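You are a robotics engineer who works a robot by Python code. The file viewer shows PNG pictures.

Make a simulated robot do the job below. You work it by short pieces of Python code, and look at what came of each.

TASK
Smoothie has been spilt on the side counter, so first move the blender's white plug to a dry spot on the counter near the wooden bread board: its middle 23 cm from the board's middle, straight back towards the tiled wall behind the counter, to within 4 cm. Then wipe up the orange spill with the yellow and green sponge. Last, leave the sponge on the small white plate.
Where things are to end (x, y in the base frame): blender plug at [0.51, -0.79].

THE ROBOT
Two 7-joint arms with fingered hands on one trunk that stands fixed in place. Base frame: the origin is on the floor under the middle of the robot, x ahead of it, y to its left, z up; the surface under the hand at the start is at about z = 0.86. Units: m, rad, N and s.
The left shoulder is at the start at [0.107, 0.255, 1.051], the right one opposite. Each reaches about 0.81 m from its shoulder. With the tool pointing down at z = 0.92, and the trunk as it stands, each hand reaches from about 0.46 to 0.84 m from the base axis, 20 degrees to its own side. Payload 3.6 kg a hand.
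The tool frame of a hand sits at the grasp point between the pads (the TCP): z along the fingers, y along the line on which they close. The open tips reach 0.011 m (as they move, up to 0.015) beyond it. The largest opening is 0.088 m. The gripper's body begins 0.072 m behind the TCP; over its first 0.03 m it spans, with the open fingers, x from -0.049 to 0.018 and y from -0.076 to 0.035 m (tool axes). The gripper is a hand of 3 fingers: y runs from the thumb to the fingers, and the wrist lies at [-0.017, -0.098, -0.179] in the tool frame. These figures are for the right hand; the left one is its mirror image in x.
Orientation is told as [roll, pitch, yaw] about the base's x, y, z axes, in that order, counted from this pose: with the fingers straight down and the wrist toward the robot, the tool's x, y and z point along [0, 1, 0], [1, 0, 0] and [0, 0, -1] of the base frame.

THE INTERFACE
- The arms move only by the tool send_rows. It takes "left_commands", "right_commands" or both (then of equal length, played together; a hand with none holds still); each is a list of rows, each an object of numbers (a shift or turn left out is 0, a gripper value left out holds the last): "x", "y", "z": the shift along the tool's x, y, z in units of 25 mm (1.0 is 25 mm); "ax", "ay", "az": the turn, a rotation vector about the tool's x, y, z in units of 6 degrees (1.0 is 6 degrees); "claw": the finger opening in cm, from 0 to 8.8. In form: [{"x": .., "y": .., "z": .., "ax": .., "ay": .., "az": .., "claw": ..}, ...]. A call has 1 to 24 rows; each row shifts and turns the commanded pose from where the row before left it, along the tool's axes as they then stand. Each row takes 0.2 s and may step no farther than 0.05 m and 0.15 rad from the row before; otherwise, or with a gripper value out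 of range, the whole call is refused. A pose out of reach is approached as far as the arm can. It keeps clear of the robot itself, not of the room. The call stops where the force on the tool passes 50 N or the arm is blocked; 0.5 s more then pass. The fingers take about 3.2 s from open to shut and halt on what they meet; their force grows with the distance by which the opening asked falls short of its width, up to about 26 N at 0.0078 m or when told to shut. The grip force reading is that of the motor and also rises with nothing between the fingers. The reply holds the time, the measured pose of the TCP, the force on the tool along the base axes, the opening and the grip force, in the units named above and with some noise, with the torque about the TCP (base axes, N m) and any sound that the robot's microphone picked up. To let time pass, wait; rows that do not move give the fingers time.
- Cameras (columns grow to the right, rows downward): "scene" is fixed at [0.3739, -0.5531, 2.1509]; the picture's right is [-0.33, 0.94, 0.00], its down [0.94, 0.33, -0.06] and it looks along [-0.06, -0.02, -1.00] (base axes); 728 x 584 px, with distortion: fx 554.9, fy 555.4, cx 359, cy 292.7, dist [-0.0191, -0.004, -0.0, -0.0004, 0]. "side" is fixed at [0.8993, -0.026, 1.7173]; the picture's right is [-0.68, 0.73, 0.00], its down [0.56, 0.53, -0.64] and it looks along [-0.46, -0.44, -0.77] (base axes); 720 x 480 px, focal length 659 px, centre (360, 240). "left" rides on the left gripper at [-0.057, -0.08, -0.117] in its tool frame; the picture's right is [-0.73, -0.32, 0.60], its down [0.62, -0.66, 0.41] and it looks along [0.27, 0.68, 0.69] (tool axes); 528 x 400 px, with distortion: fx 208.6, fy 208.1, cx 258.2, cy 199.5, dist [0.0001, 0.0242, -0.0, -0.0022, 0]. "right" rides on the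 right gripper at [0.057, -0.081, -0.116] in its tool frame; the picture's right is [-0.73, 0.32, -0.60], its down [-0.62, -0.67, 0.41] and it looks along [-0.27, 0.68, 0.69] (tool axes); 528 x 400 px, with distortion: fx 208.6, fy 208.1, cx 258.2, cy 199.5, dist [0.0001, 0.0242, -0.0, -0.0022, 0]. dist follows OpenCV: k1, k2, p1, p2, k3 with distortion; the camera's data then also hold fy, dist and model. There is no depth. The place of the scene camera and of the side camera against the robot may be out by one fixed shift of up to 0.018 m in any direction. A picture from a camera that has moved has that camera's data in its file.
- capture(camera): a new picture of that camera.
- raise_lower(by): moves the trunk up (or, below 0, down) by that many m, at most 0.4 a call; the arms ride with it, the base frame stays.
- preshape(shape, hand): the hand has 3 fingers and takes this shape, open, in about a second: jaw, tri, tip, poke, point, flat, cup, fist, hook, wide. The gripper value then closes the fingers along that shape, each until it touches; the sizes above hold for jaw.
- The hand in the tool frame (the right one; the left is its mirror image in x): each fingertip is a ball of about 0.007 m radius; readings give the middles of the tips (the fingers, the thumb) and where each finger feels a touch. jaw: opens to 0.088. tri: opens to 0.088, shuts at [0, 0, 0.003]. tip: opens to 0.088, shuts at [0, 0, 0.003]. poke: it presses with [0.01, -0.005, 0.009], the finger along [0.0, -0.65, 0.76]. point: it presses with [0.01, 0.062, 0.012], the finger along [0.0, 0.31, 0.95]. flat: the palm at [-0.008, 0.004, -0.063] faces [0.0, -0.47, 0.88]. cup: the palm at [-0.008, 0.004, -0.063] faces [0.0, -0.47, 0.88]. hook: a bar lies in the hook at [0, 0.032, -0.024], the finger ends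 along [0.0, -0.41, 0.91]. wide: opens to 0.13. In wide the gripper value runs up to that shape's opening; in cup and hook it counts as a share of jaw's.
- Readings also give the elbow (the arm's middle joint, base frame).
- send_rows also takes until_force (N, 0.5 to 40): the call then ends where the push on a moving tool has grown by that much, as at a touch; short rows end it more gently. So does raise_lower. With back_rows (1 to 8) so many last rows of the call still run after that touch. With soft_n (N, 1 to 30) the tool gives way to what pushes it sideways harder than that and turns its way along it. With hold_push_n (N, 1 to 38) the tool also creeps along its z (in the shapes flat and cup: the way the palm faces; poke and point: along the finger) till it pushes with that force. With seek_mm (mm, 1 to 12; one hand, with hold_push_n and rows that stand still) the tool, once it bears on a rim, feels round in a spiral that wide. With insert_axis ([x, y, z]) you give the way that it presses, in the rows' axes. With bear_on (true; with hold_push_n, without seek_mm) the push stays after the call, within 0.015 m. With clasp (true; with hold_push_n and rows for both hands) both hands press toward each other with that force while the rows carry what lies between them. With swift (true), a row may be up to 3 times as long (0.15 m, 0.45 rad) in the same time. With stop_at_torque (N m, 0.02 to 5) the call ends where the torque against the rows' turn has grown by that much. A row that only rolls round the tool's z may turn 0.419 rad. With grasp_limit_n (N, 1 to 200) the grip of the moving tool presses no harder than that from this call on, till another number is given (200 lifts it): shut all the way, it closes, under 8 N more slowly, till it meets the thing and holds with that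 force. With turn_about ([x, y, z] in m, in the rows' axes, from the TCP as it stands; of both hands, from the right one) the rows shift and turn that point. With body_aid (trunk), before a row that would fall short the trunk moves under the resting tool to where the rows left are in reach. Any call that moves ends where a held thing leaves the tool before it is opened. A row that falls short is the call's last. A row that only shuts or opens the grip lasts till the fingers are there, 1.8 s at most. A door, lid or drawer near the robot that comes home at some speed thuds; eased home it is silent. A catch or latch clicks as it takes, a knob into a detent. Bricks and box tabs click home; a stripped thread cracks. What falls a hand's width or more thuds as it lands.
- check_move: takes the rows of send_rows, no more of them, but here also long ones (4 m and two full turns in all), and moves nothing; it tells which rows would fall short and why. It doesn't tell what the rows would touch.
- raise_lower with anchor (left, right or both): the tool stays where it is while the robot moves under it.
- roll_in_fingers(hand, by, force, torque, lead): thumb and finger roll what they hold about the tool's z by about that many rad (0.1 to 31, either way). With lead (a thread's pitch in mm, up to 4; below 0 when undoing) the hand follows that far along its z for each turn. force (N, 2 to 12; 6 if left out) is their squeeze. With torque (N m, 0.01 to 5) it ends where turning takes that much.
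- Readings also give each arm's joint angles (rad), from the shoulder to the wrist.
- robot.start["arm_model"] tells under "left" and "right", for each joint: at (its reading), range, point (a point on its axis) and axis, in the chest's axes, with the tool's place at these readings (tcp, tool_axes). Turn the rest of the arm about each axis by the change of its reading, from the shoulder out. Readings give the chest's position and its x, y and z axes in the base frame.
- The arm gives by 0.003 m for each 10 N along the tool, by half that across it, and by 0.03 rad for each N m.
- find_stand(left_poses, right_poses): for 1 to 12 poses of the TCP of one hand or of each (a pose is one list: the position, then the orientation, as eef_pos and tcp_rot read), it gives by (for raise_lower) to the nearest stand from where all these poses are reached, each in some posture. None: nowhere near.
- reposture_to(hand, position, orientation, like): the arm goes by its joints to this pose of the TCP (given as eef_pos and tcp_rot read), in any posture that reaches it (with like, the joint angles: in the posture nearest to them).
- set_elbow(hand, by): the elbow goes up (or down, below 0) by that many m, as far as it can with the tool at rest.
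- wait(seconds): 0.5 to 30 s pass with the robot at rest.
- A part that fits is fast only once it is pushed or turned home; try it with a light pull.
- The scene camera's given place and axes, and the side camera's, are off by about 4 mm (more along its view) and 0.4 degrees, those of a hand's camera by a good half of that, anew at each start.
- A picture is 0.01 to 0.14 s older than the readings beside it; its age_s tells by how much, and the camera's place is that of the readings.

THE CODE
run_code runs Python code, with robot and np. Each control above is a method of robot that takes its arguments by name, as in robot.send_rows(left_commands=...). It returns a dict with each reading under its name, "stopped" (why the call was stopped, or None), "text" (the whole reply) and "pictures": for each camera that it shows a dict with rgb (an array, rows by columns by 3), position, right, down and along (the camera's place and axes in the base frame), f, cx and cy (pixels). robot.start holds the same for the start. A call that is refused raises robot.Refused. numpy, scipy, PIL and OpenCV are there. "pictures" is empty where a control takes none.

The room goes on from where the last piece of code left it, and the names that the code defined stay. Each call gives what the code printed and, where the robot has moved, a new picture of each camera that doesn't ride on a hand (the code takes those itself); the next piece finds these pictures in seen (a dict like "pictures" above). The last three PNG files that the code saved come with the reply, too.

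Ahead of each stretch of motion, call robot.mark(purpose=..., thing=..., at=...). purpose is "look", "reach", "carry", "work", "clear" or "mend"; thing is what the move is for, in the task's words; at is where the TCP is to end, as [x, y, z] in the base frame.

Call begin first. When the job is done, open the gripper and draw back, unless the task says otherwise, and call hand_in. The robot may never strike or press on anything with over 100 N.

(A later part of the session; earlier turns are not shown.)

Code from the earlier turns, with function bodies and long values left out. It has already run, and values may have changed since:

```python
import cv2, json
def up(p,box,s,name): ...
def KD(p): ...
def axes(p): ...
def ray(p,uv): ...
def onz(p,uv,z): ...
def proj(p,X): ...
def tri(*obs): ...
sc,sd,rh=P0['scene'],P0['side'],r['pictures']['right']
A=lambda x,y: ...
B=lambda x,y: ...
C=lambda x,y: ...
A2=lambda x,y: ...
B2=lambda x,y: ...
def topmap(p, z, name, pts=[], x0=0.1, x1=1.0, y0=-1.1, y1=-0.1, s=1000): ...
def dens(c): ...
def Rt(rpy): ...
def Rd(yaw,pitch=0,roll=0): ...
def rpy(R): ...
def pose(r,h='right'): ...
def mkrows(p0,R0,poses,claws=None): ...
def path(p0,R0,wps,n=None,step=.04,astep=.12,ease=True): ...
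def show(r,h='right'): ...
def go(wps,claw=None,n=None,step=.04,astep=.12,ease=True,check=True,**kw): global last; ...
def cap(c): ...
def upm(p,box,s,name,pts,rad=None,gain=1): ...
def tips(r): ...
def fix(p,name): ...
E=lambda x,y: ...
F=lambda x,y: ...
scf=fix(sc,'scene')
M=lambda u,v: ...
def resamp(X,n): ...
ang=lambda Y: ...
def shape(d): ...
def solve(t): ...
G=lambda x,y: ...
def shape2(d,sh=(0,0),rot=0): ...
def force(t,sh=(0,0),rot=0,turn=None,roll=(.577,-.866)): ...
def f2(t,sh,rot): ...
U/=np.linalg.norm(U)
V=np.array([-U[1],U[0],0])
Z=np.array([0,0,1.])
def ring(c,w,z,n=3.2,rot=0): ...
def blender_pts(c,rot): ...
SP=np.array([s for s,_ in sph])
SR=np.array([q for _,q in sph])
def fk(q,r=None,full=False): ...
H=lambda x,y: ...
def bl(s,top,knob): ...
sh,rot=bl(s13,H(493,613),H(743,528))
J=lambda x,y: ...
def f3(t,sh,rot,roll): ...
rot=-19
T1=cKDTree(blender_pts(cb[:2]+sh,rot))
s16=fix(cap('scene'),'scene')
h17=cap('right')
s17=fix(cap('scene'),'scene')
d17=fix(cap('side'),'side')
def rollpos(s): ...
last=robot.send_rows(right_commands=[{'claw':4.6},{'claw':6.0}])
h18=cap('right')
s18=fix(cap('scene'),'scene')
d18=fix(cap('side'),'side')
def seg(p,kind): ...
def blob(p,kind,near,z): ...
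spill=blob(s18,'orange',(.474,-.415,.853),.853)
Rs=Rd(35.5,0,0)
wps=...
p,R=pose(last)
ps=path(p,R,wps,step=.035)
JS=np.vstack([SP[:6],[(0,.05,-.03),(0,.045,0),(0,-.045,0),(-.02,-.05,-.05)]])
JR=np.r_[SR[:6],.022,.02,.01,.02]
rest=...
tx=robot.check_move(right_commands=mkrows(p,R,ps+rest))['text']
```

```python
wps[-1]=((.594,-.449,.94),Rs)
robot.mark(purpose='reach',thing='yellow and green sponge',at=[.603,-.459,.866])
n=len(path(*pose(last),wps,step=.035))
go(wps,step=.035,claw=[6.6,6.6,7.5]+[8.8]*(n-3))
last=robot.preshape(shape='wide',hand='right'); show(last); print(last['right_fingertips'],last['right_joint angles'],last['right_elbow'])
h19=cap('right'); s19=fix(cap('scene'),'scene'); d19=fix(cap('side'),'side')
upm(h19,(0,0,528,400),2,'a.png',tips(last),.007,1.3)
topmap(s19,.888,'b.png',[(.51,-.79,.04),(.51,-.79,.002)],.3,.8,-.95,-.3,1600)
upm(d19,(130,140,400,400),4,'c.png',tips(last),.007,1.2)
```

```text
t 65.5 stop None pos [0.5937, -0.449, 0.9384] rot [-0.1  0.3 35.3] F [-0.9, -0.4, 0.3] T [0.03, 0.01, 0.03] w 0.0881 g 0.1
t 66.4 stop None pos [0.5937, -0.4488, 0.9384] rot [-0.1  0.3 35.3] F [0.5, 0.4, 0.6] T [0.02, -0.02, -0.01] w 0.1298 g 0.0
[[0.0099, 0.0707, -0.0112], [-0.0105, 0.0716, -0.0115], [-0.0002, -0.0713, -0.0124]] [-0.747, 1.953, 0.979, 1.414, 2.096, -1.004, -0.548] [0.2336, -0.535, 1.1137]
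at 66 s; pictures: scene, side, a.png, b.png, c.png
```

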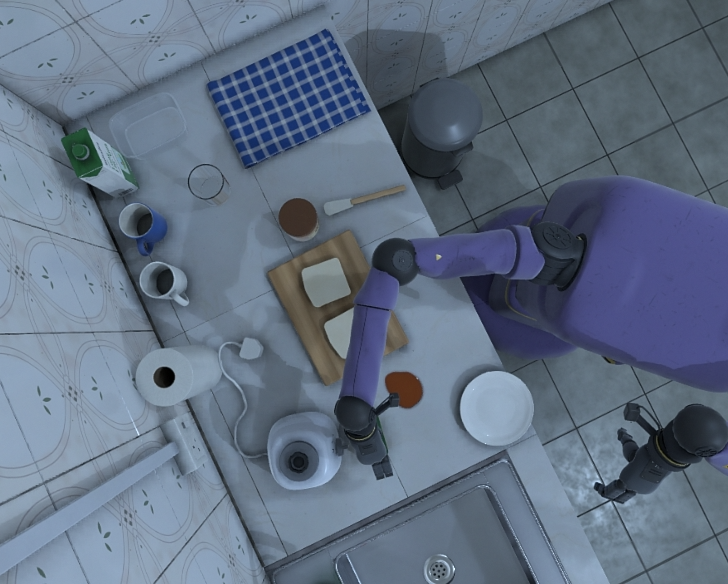

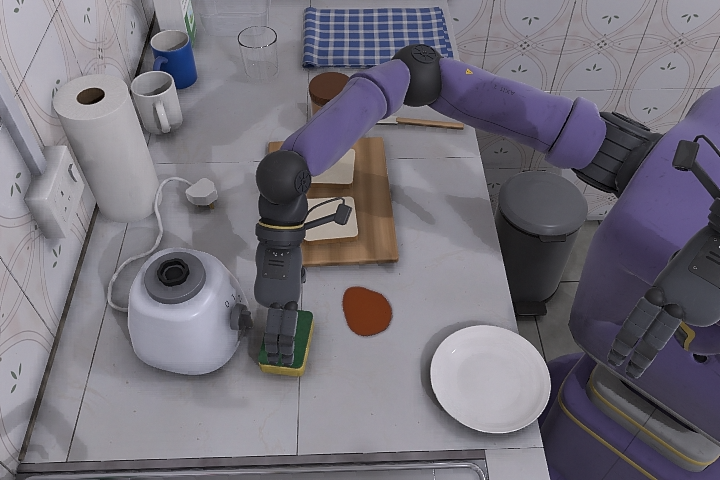

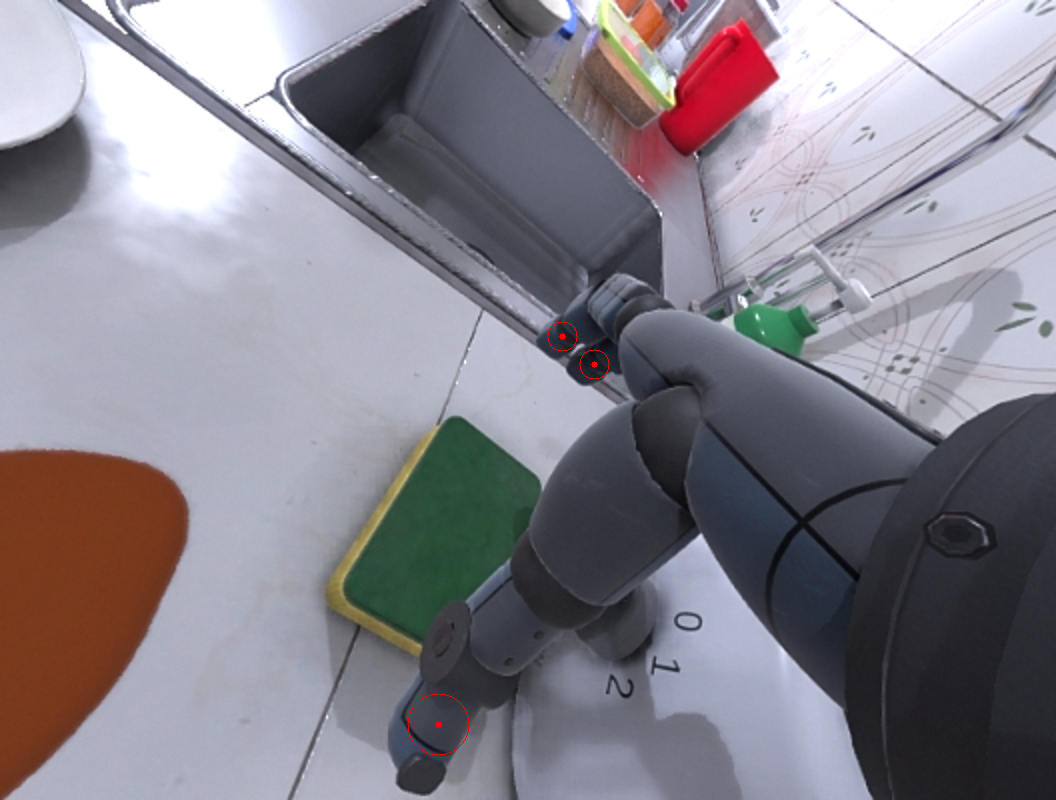

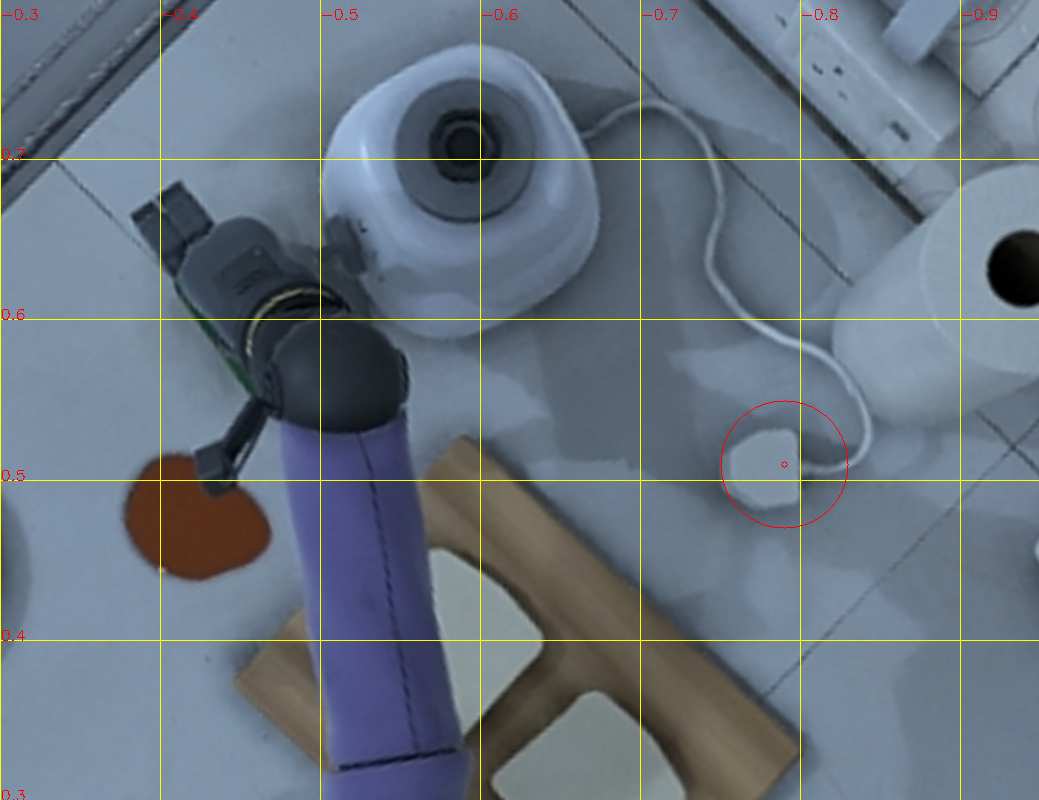

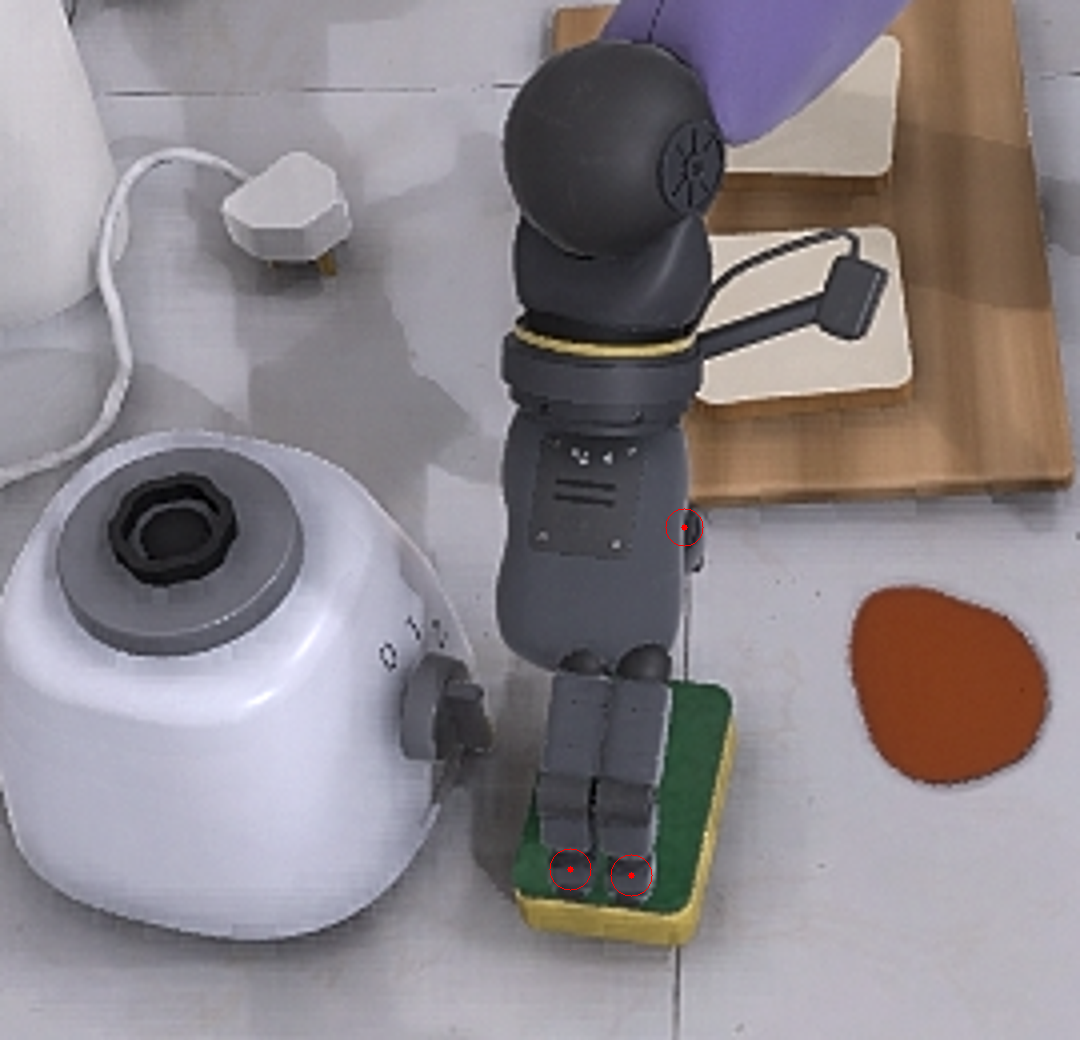

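```python
K_=lambda x,y:(205+(x+.5)/12-.5,145+(y+.5)/12-.5)
cc=[]
for a,b in [((455,411),(236,170)),((546,484),(508,235)),((337,597),(278,600))]:
    X,e=tri((h19,C(*a)),(rh,K_(*b))); print(X,e); cc.append(onz(h19,C(*a),.882))
ctr=(cc[1]+cc[2])/2; print(cc,ctr)
assert np.linalg.norm(ctr[:2]-[.603,-.459])<.006
Rs=Rd(35.5,0,-8)
tg=np.r_[(ctr[:2]+[.603,-.459])/2,.8705]+.002*Rd(35.5)[:,0]
go([(tg+[0,0,.03]+.005*Rd(35.5)[:,0],Rs),(tg,Rs)],step=.018,claw=12.0)
h20=cap('right')
last=robot.send_rows(right_commands=[{'claw':8.0},{'claw':8.0}],grasp_limit_n=16); print(last['text'][last['text'].find('right_eef'):])
h21=cap('right'); s21=fix(cap('scene'),'scene'); d21=fix(cap('side'),'side')
upm(h21,(0,0,528,400),2,'a.png',tips(last),.007,1.3)
upm(s21,(310,360,440,490),7,'b.png',tips(last),.007,1.3)
upm(d21,(210,240,370,400),6,'c.png',tips(last),.007,1.2)
```

```text
[ 0.6285 -0.4026  0.8784] [0.0004, 0.0004]
[ 0.6668 -0.4573  0.8804] [0.0017, 0.0017]
[ 0.5449 -0.4588  0.8807] [0.0016, 0.0016]
[array([ 0.6254, -0.4038,  0.882 ]), array([ 0.6637, -0.4585,  0.882 ]), array([ 0.5442, -0.4603,  0.882 ])] [ 0.604  -0.4594  0.882 ]
t 68.1 stop None pos [0.6021, -0.4593, 0.8698] rot [-7.8  0.1 35.7] F [-0.1, 0.4, 2.1] T [-0.01, 0.03, 0.02] w 0.1213 g 0.1
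right_eef_pos: [0.6014, -0.4579, 0.8722]
right_tcp_rot: [-0.137, 0.001, 0.623]
right_ft_force: [-1.3, -1.7, 4.8]
right_mean force: [-0.36, -0.07, 2.96]
right_wrist_torque: [0.08, 0.0, 0.02]
right_width: 0.0731
right_gripper_force: 2.9
right_shape: wide
right_fingertips: [[0.0103, 0.0427, 0.0037], [-0.0098, 0.0418, 0.0037], [-0.0001, -0.0458, 0.0034]]
right_touch: [[0.014, 0.046, 0.0111], -, -]
right_joint angles: [-0.831, 1.925, 0.904, 1.503, 1.957, -0.764, -0.559]
right_elbow: [0.2263, -0.5373, 1.1013]
right joints allow a turn about the tool's z of: [3.316, -1.396]
trunk travel left (down, up): [-0.197, 0.56]
chest position: [0.0916, -0.0015, 1.0547]
chest axes: [[0.973, 0.0003, -0.2306], [0.0001, 1.0, 0.0013], [0.2306, -0.0013, 0.973]]
at 70 s; pictures: scene, side, a.png, b.png, c.png
```

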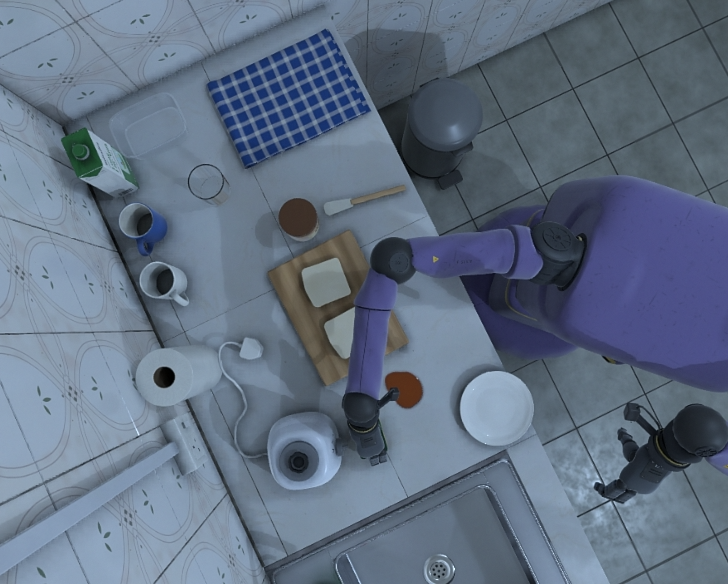

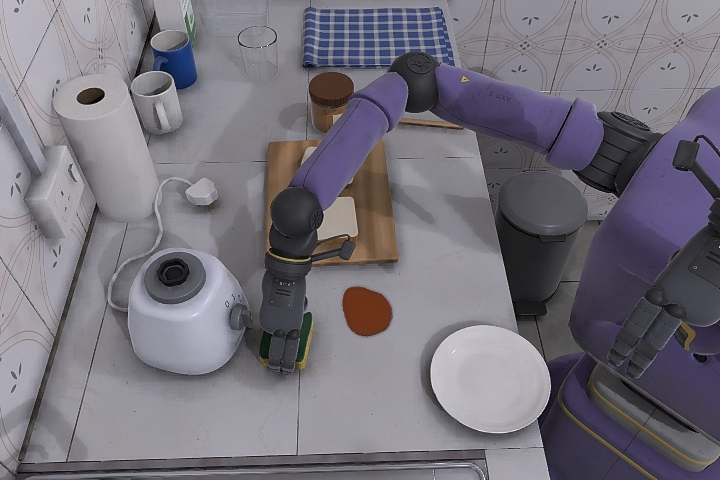

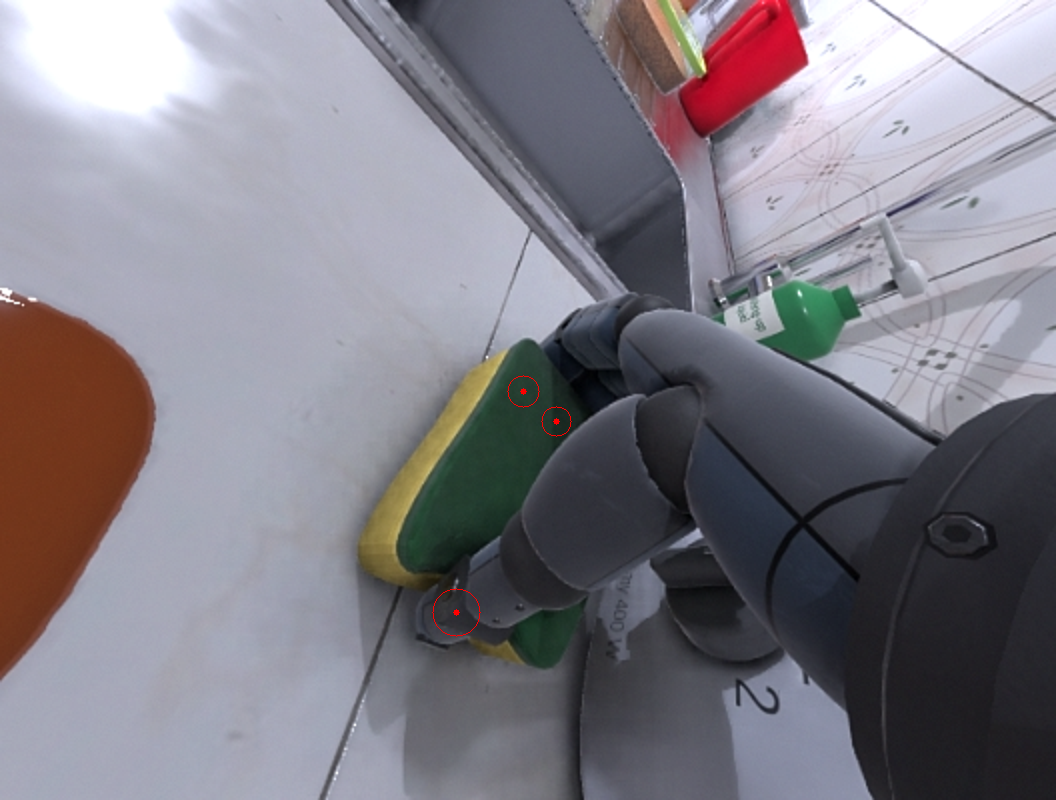

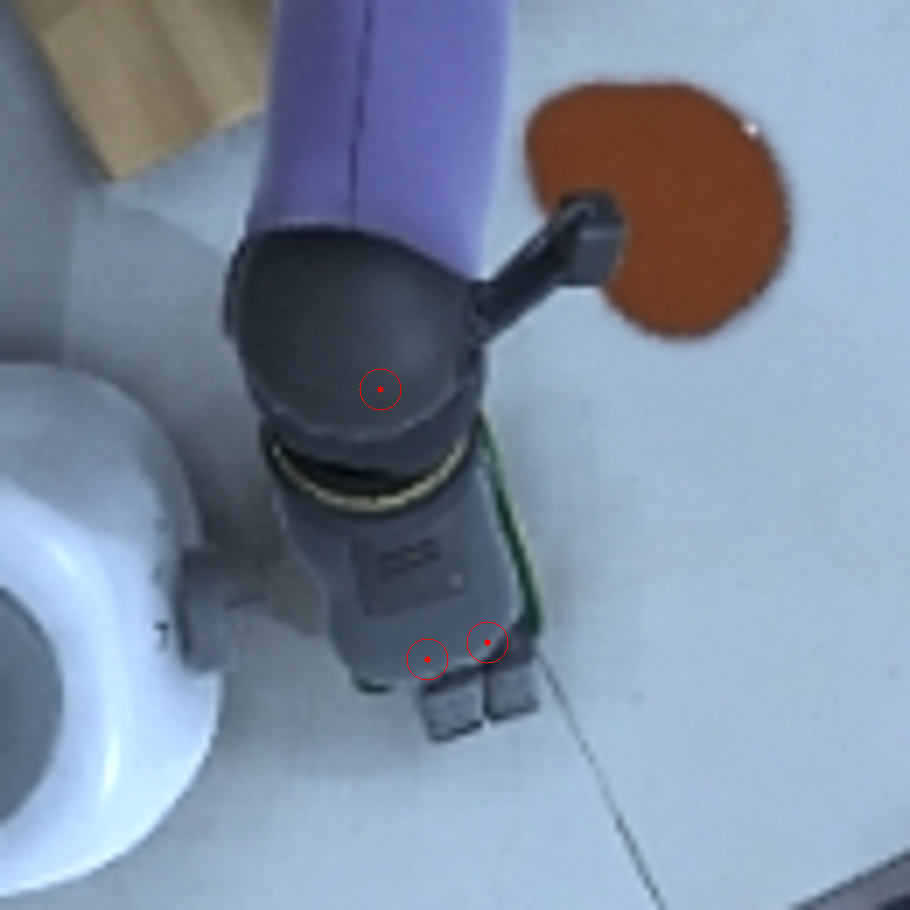

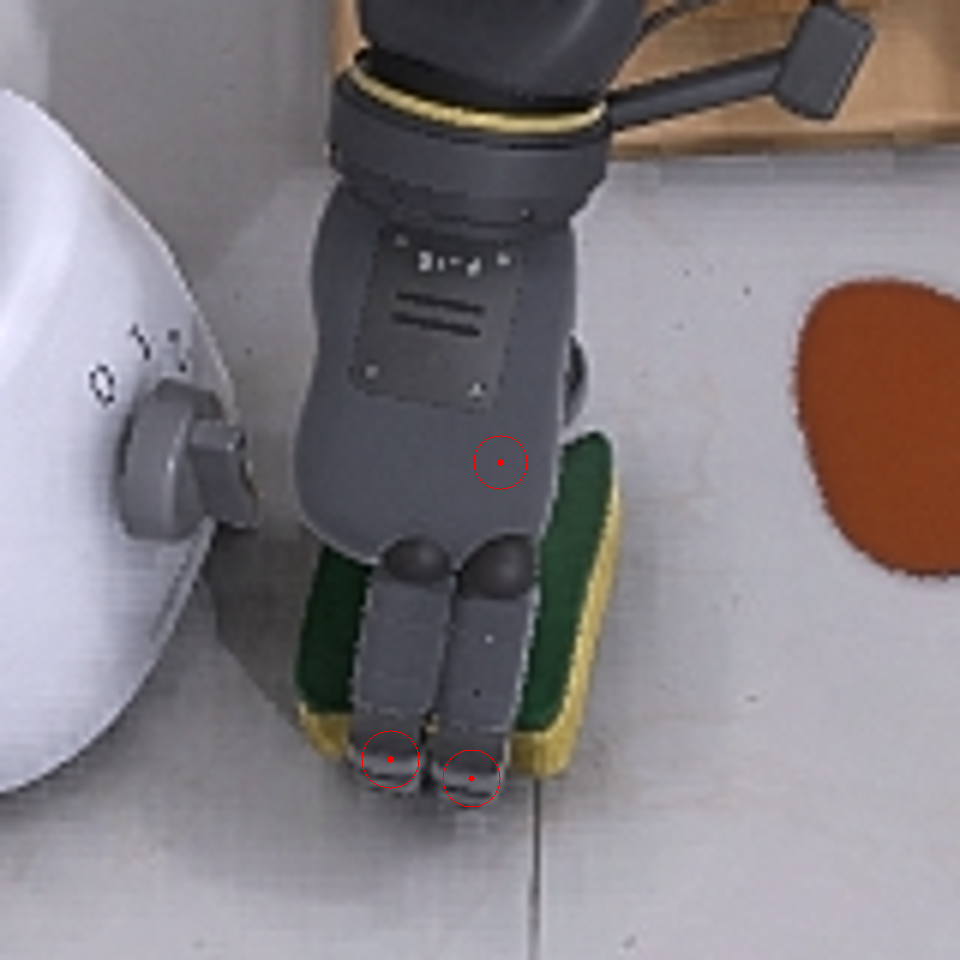

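```python
p,R=pose(last); print('touch',p+R@np.array(last['right_touch'][0]))
print(tri((h19,C(483,310)),(h21,C(530,232)),(rh,C(421,259))))
# counter height from the spill outline as seen in several hand pictures
def mask_on(pic,z,xs,ys):
    X,Y=np.meshgrid(xs,ys,indexing='ij');uv=proj(pic,np.c_[X.ravel(),Y.ravel(),np.full(X.size,z)]).reshape(*X.shape,2).astype(np.float32)
    ok=(uv[...,0]>1)&(uv[...,0]<526)&(uv[...,1]>1)&(uv[...,1]<398)
    return cv2.remap(seg(pic,'orange').astype(np.float32),uv[...,0],uv[...,1],cv2.INTER_LINEAR),ok
xs=np.arange(.42,.53,.0005);ys=np.arange(-.48,-.35,.0005)
for z in np.arange(.846,.864,.002):
    a,oa=mask_on(h19,z,xs,ys);b,ob=mask_on(h21,z,xs,ys);c,oc=mask_on(rh,z,xs,ys)
    print(round(z,3),int((abs(a-b)*(oa&ob)).sum()),int((abs(c-b)*(oc&ob)).sum()))
upm(h20,(150,140,330,380),4,'a.png',[],.007,1.4)
upm(h21,(150,140,330,380),4,'b.png',[],.007,1.4)
upm(d21,(250,335,320,390),14,'c.png',[],.007,1.3)
```

```text
touch [ 0.6315 -0.421   0.8592]
(array([ 0.7066, -0.3268,  0.8536]), [0.0003, 0.0005, 0.0002])
0.846 270 1746
0.848 247 1377
0.85 218 1010
0.852 204 662
0.854 186 366
0.856 182 284
0.858 195 455
0.86 230 717
0.862 270 970
0.864 304 1213
at 70 s; pictures: a.png, b.png, c.png
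```

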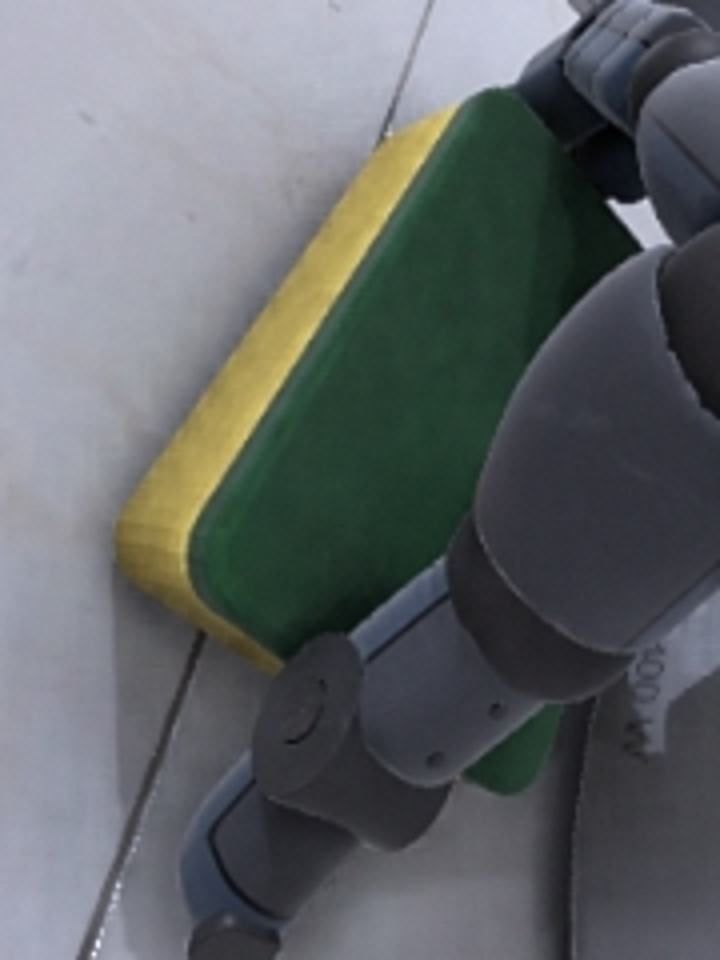

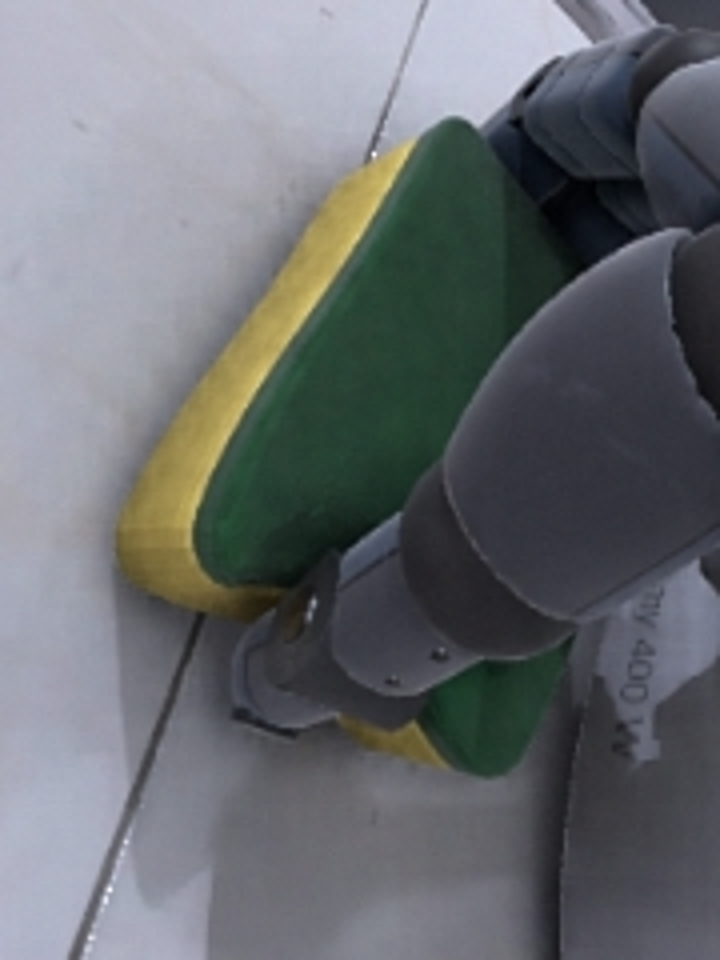

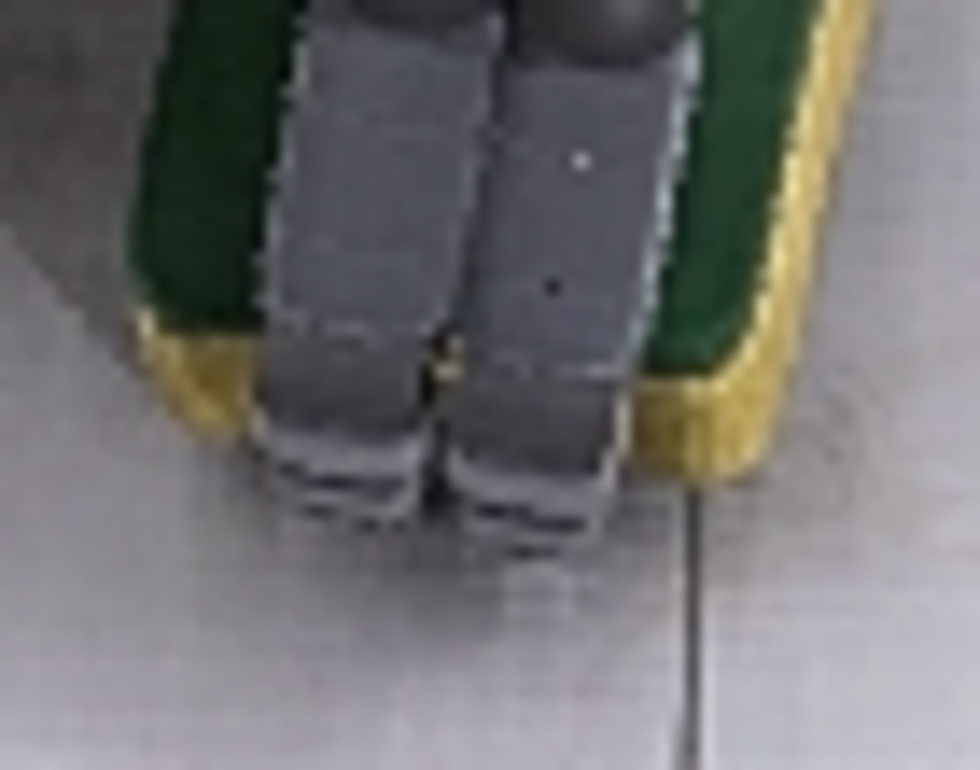

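```python
p,R=pose(last)
Rs=Rd(35.5,0,-4); tg=np.array([.6022,-.458,.8805])
robot.mark(purpose='mend',thing='yellow and green sponge',at=list(tg))
rows=mkrows(p,R,[(p,R),((p+tg)/2,Rd(35.5,0,-6)),(tg,Rs),(tg,Rs)],[10.3,10.3,10.3,7.6])
last=robot.send_rows(right_commands=rows); show(last); print(last.get('right_touch'),last['right_fingertips'])
h22=cap('right'); d22=fix(cap('side'),'side')
upm(h22,(150,140,330,380),4,'a.png',[],.007,1.4)
upm(d22,(210,240,370,400),6,'c.png',tips(last),.007,1.2)
```

```text
t 73.4 stop None pos [0.6032, -0.4586, 0.88] rot [-4.2 -0.3 35.8] F [0.4, 0.1, 5.4] T [0.03, -0.02, -0.03] w 0.0784 g 13.7
None [[0.0104, 0.0442, 0.0049], [-0.0098, 0.0444, 0.0053], [0.0, -0.0386, 0.0041]]
at 74 s; pictures: scene, side, a.png, c.png
```

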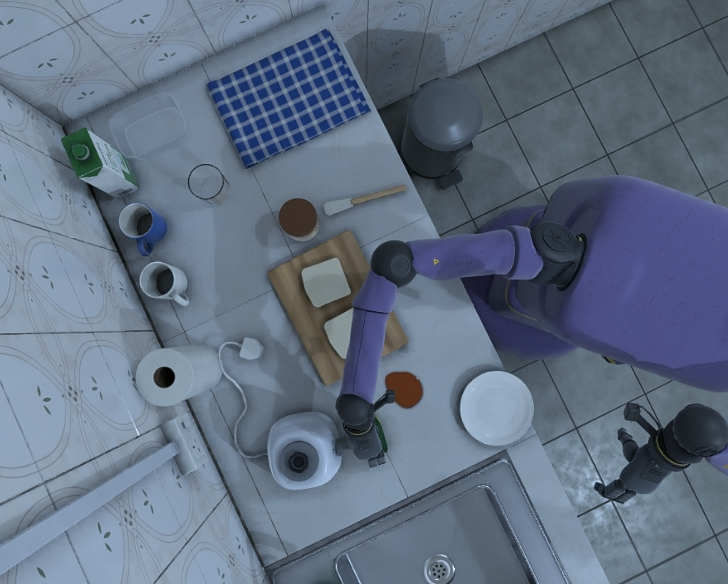

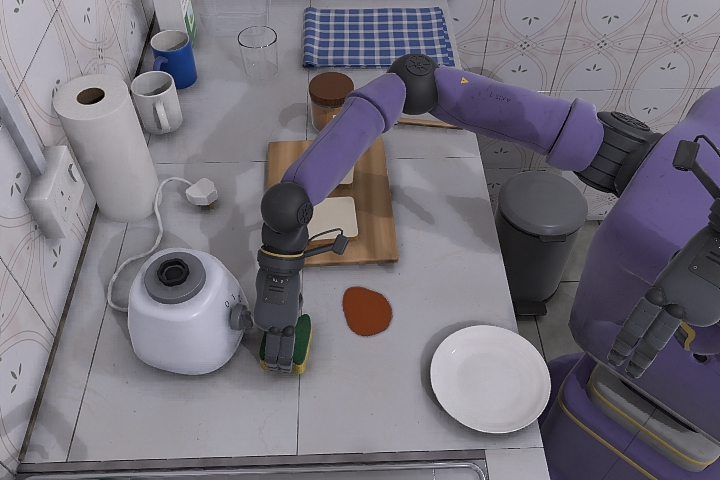

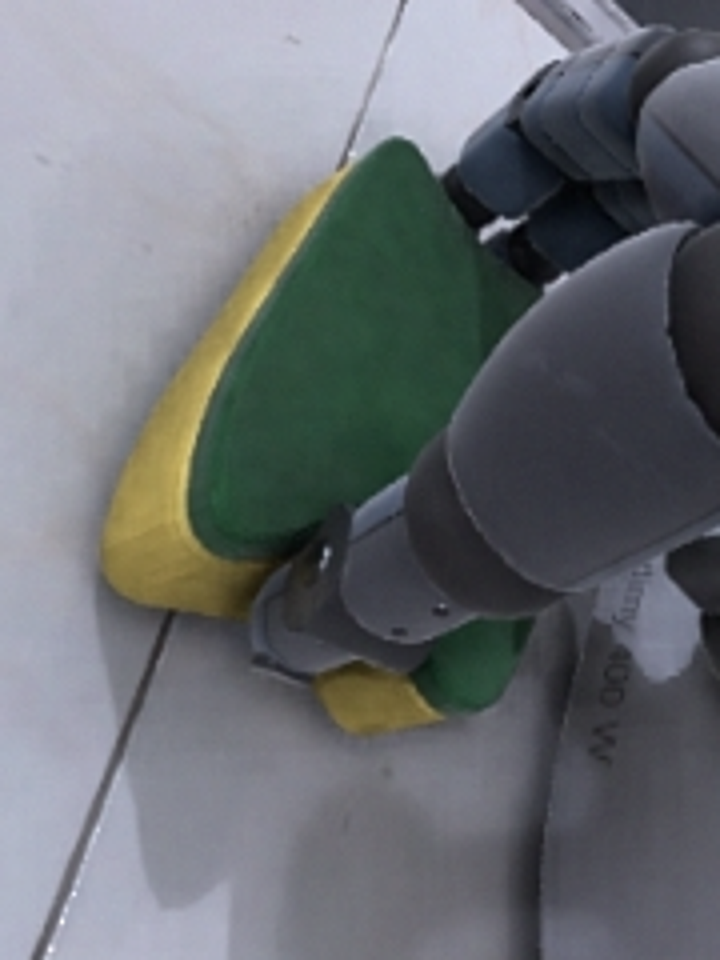

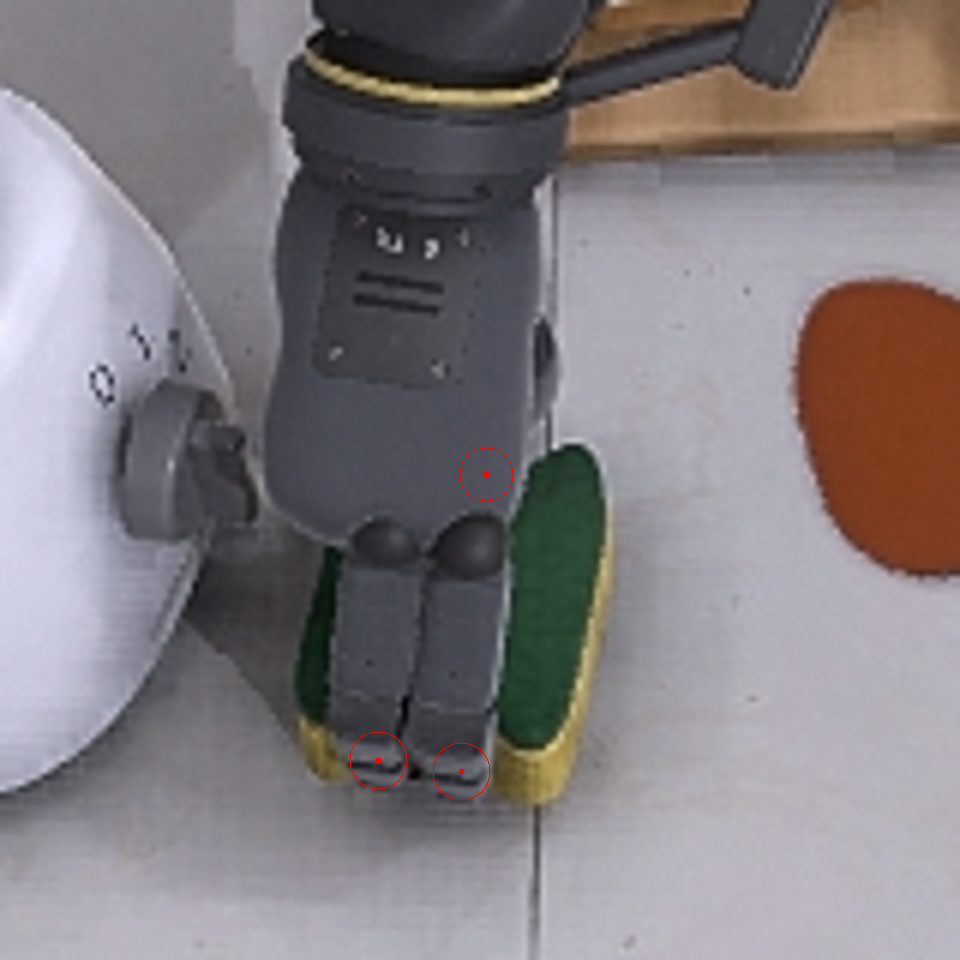

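```python
def uv(u,v,z): return u*U+v*V+z*Z
Rw=Rd(46.5,0,-4)
robot.mark(purpose='carry',thing='yellow and green sponge',at=list(uv(.708,.021,.881)))
go([(uv(.738,.066,.893),Rd(38,0,-4)),(uv(.715,.03,.892),Rd(45,0,-4)),(uv(.708,.021,.881),Rw)],step=.018)
robot.mark(purpose='work',thing='orange spill',at=list(uv(.555,.021,.88)))
z=last['right_eef_pos'][2]
go([(uv(.555,.021,z),Rw)],step=.012,hold_push_n=5)
print(last.get('right_touch'))
def look():
    global hh,ss,dd_
    hh=cap('right'); ss=fix(cap('scene'),'scene'); dd_=fix(cap('side'),'side')
    upm(hh,(0,0,528,400),2,'a.png',[],.007,1.2)
    upm(ss,(350,330,490,450),7,'b.png',[],.007,1.3)
    upm(dd_,(290,230,470,380),6,'c.png',[],.007,1.2)
look()
```

```text
t 75.4 stop None pos [0.5316, -0.4681, 0.8813] rot [-3.9  0.3 46.2] F [0.7, 0.4, 2.3] T [0.05, -0.01, -0.02] w 0.0767 g 1.7
t 78.8 stop None pos [0.4194, -0.3655, 0.8733] rot [-4.1  0.  46.5] F [1.4, -1.3, 5.1] T [-0.01, 0.03, 0.01] w 0.0752 g 0.5
None
at 79 s; pictures: scene, side, a.png, b.png, c.png
```

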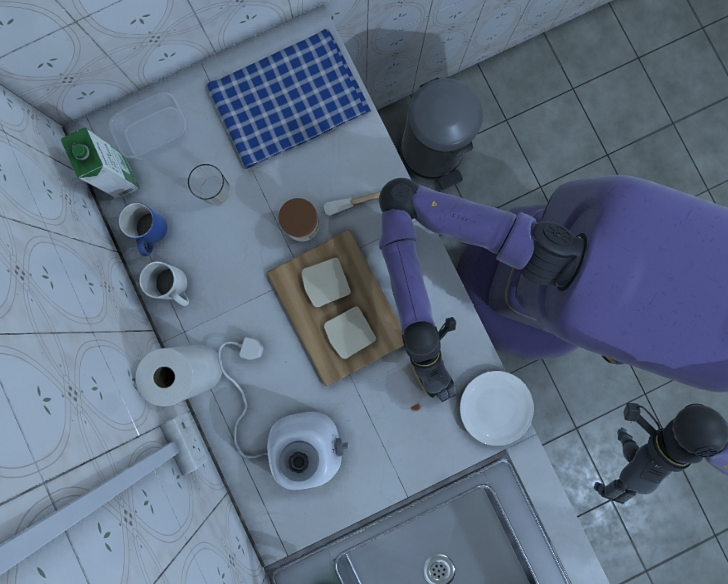

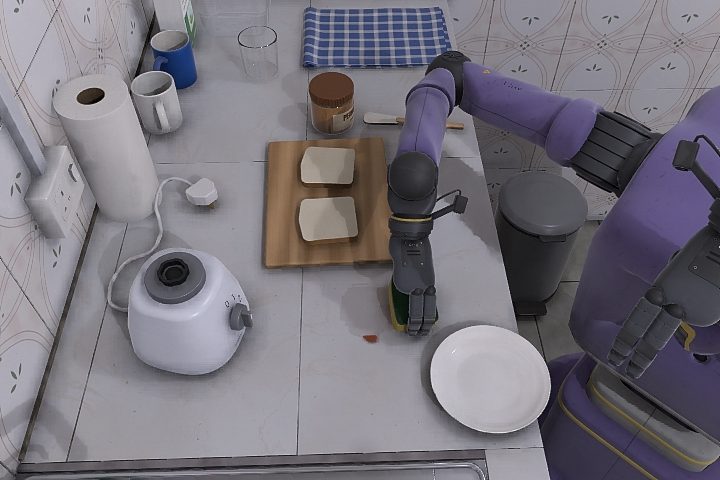

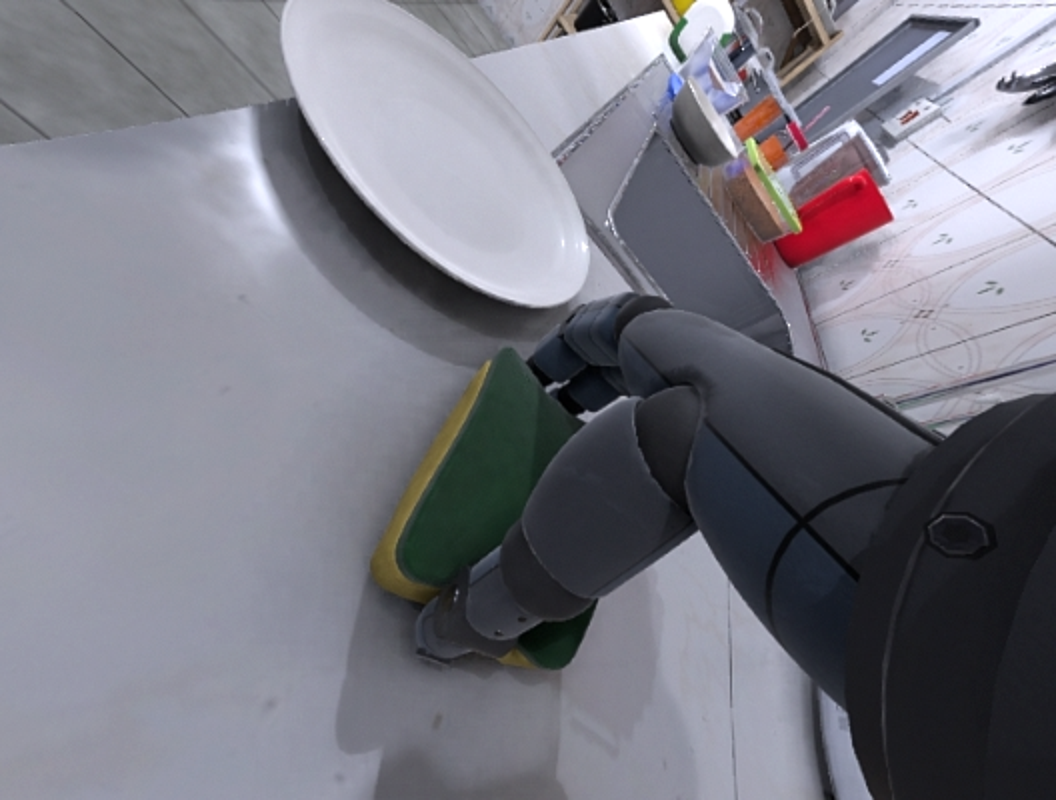

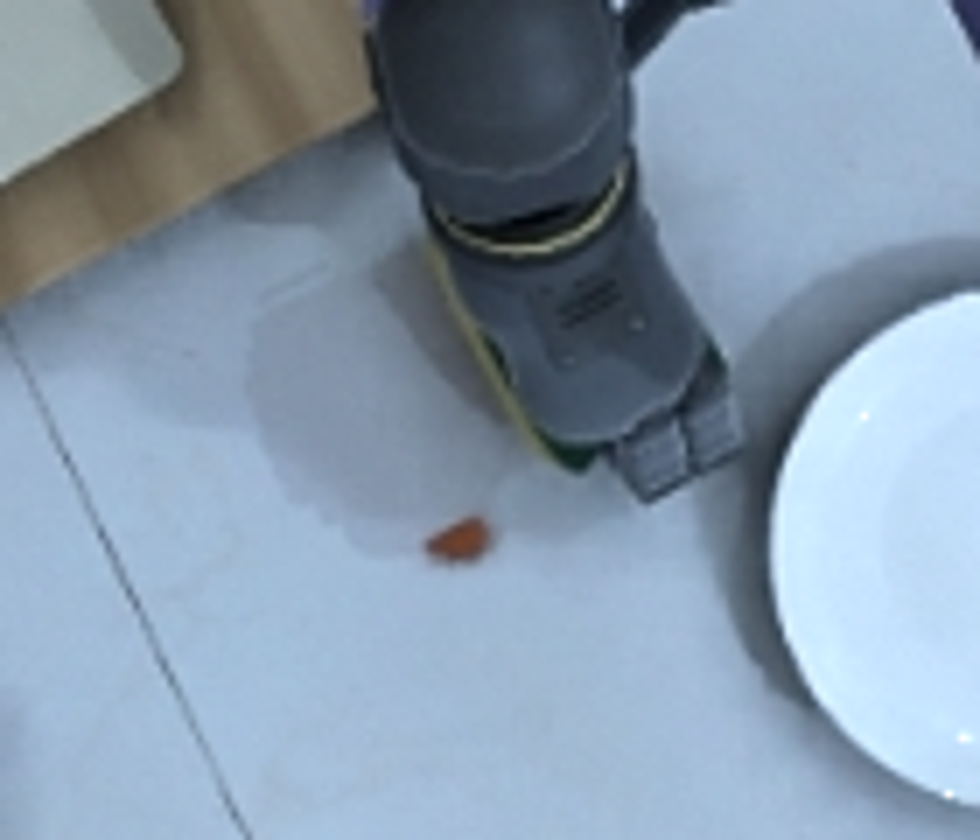

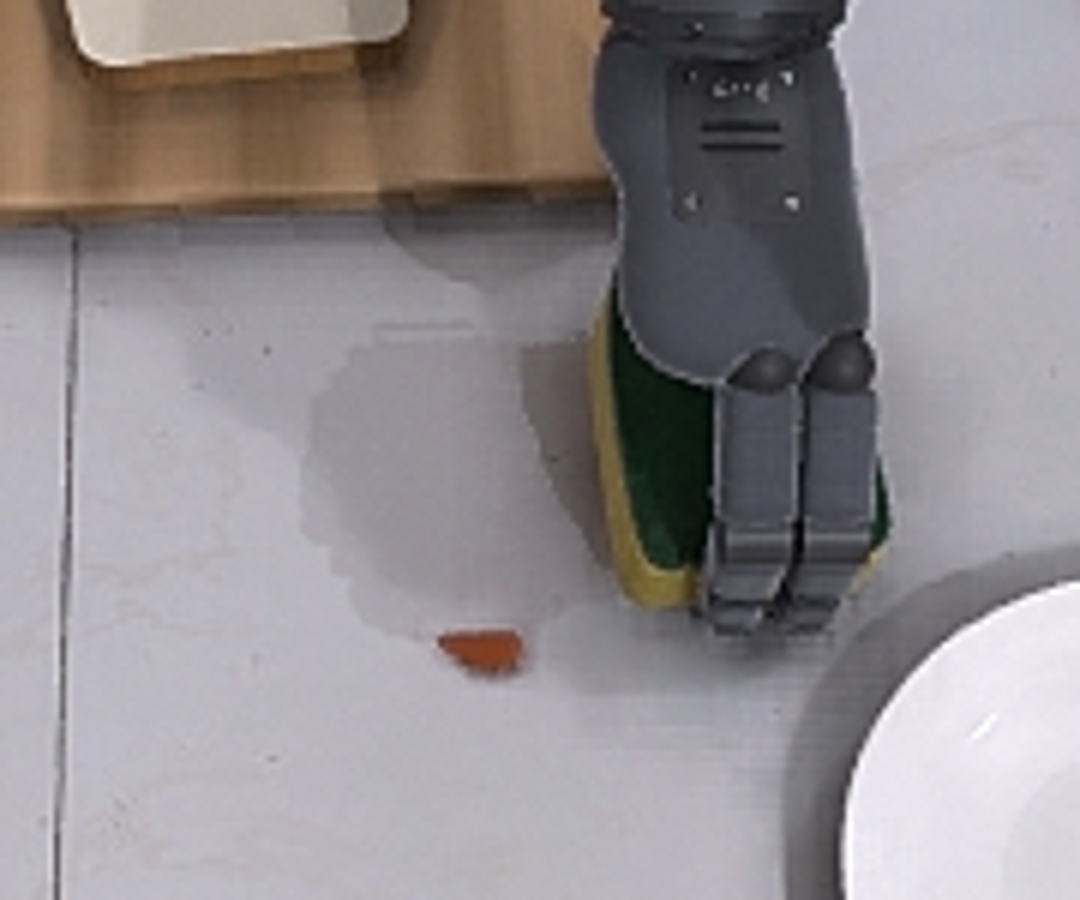

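```python
dr=onz(ss,(415.5,407),.857);print(dr@U,dr@V)
p,R=pose(last);z=p[2]
robot.mark(purpose='work',thing='orange spill',at=list(uv(.675,.012,.875)))
go([(uv(.59,.043,z),Rw),(uv(.635,.056,z),Rw),(uv(.685,.052,z),Rw),(uv(.70,.032,z),Rw),(uv(.70,.014,z),Rw)],step=.012,claw=6.9,hold_push_n=4)
print(last.get('right_touch'))
look()
```

```text
0.6299816754188052 0.0726528503751863
t 82.8 stop None pos [0.52, -0.4669, 0.8751] rot [-4.  -0.2 46.4] F [0.6, 1.9, 3.7] T [0.04, -0.04, -0.01] w 0.0693 g 0.8
None
at 83 s; pictures: scene, side, a.png, b.png, c.png
```

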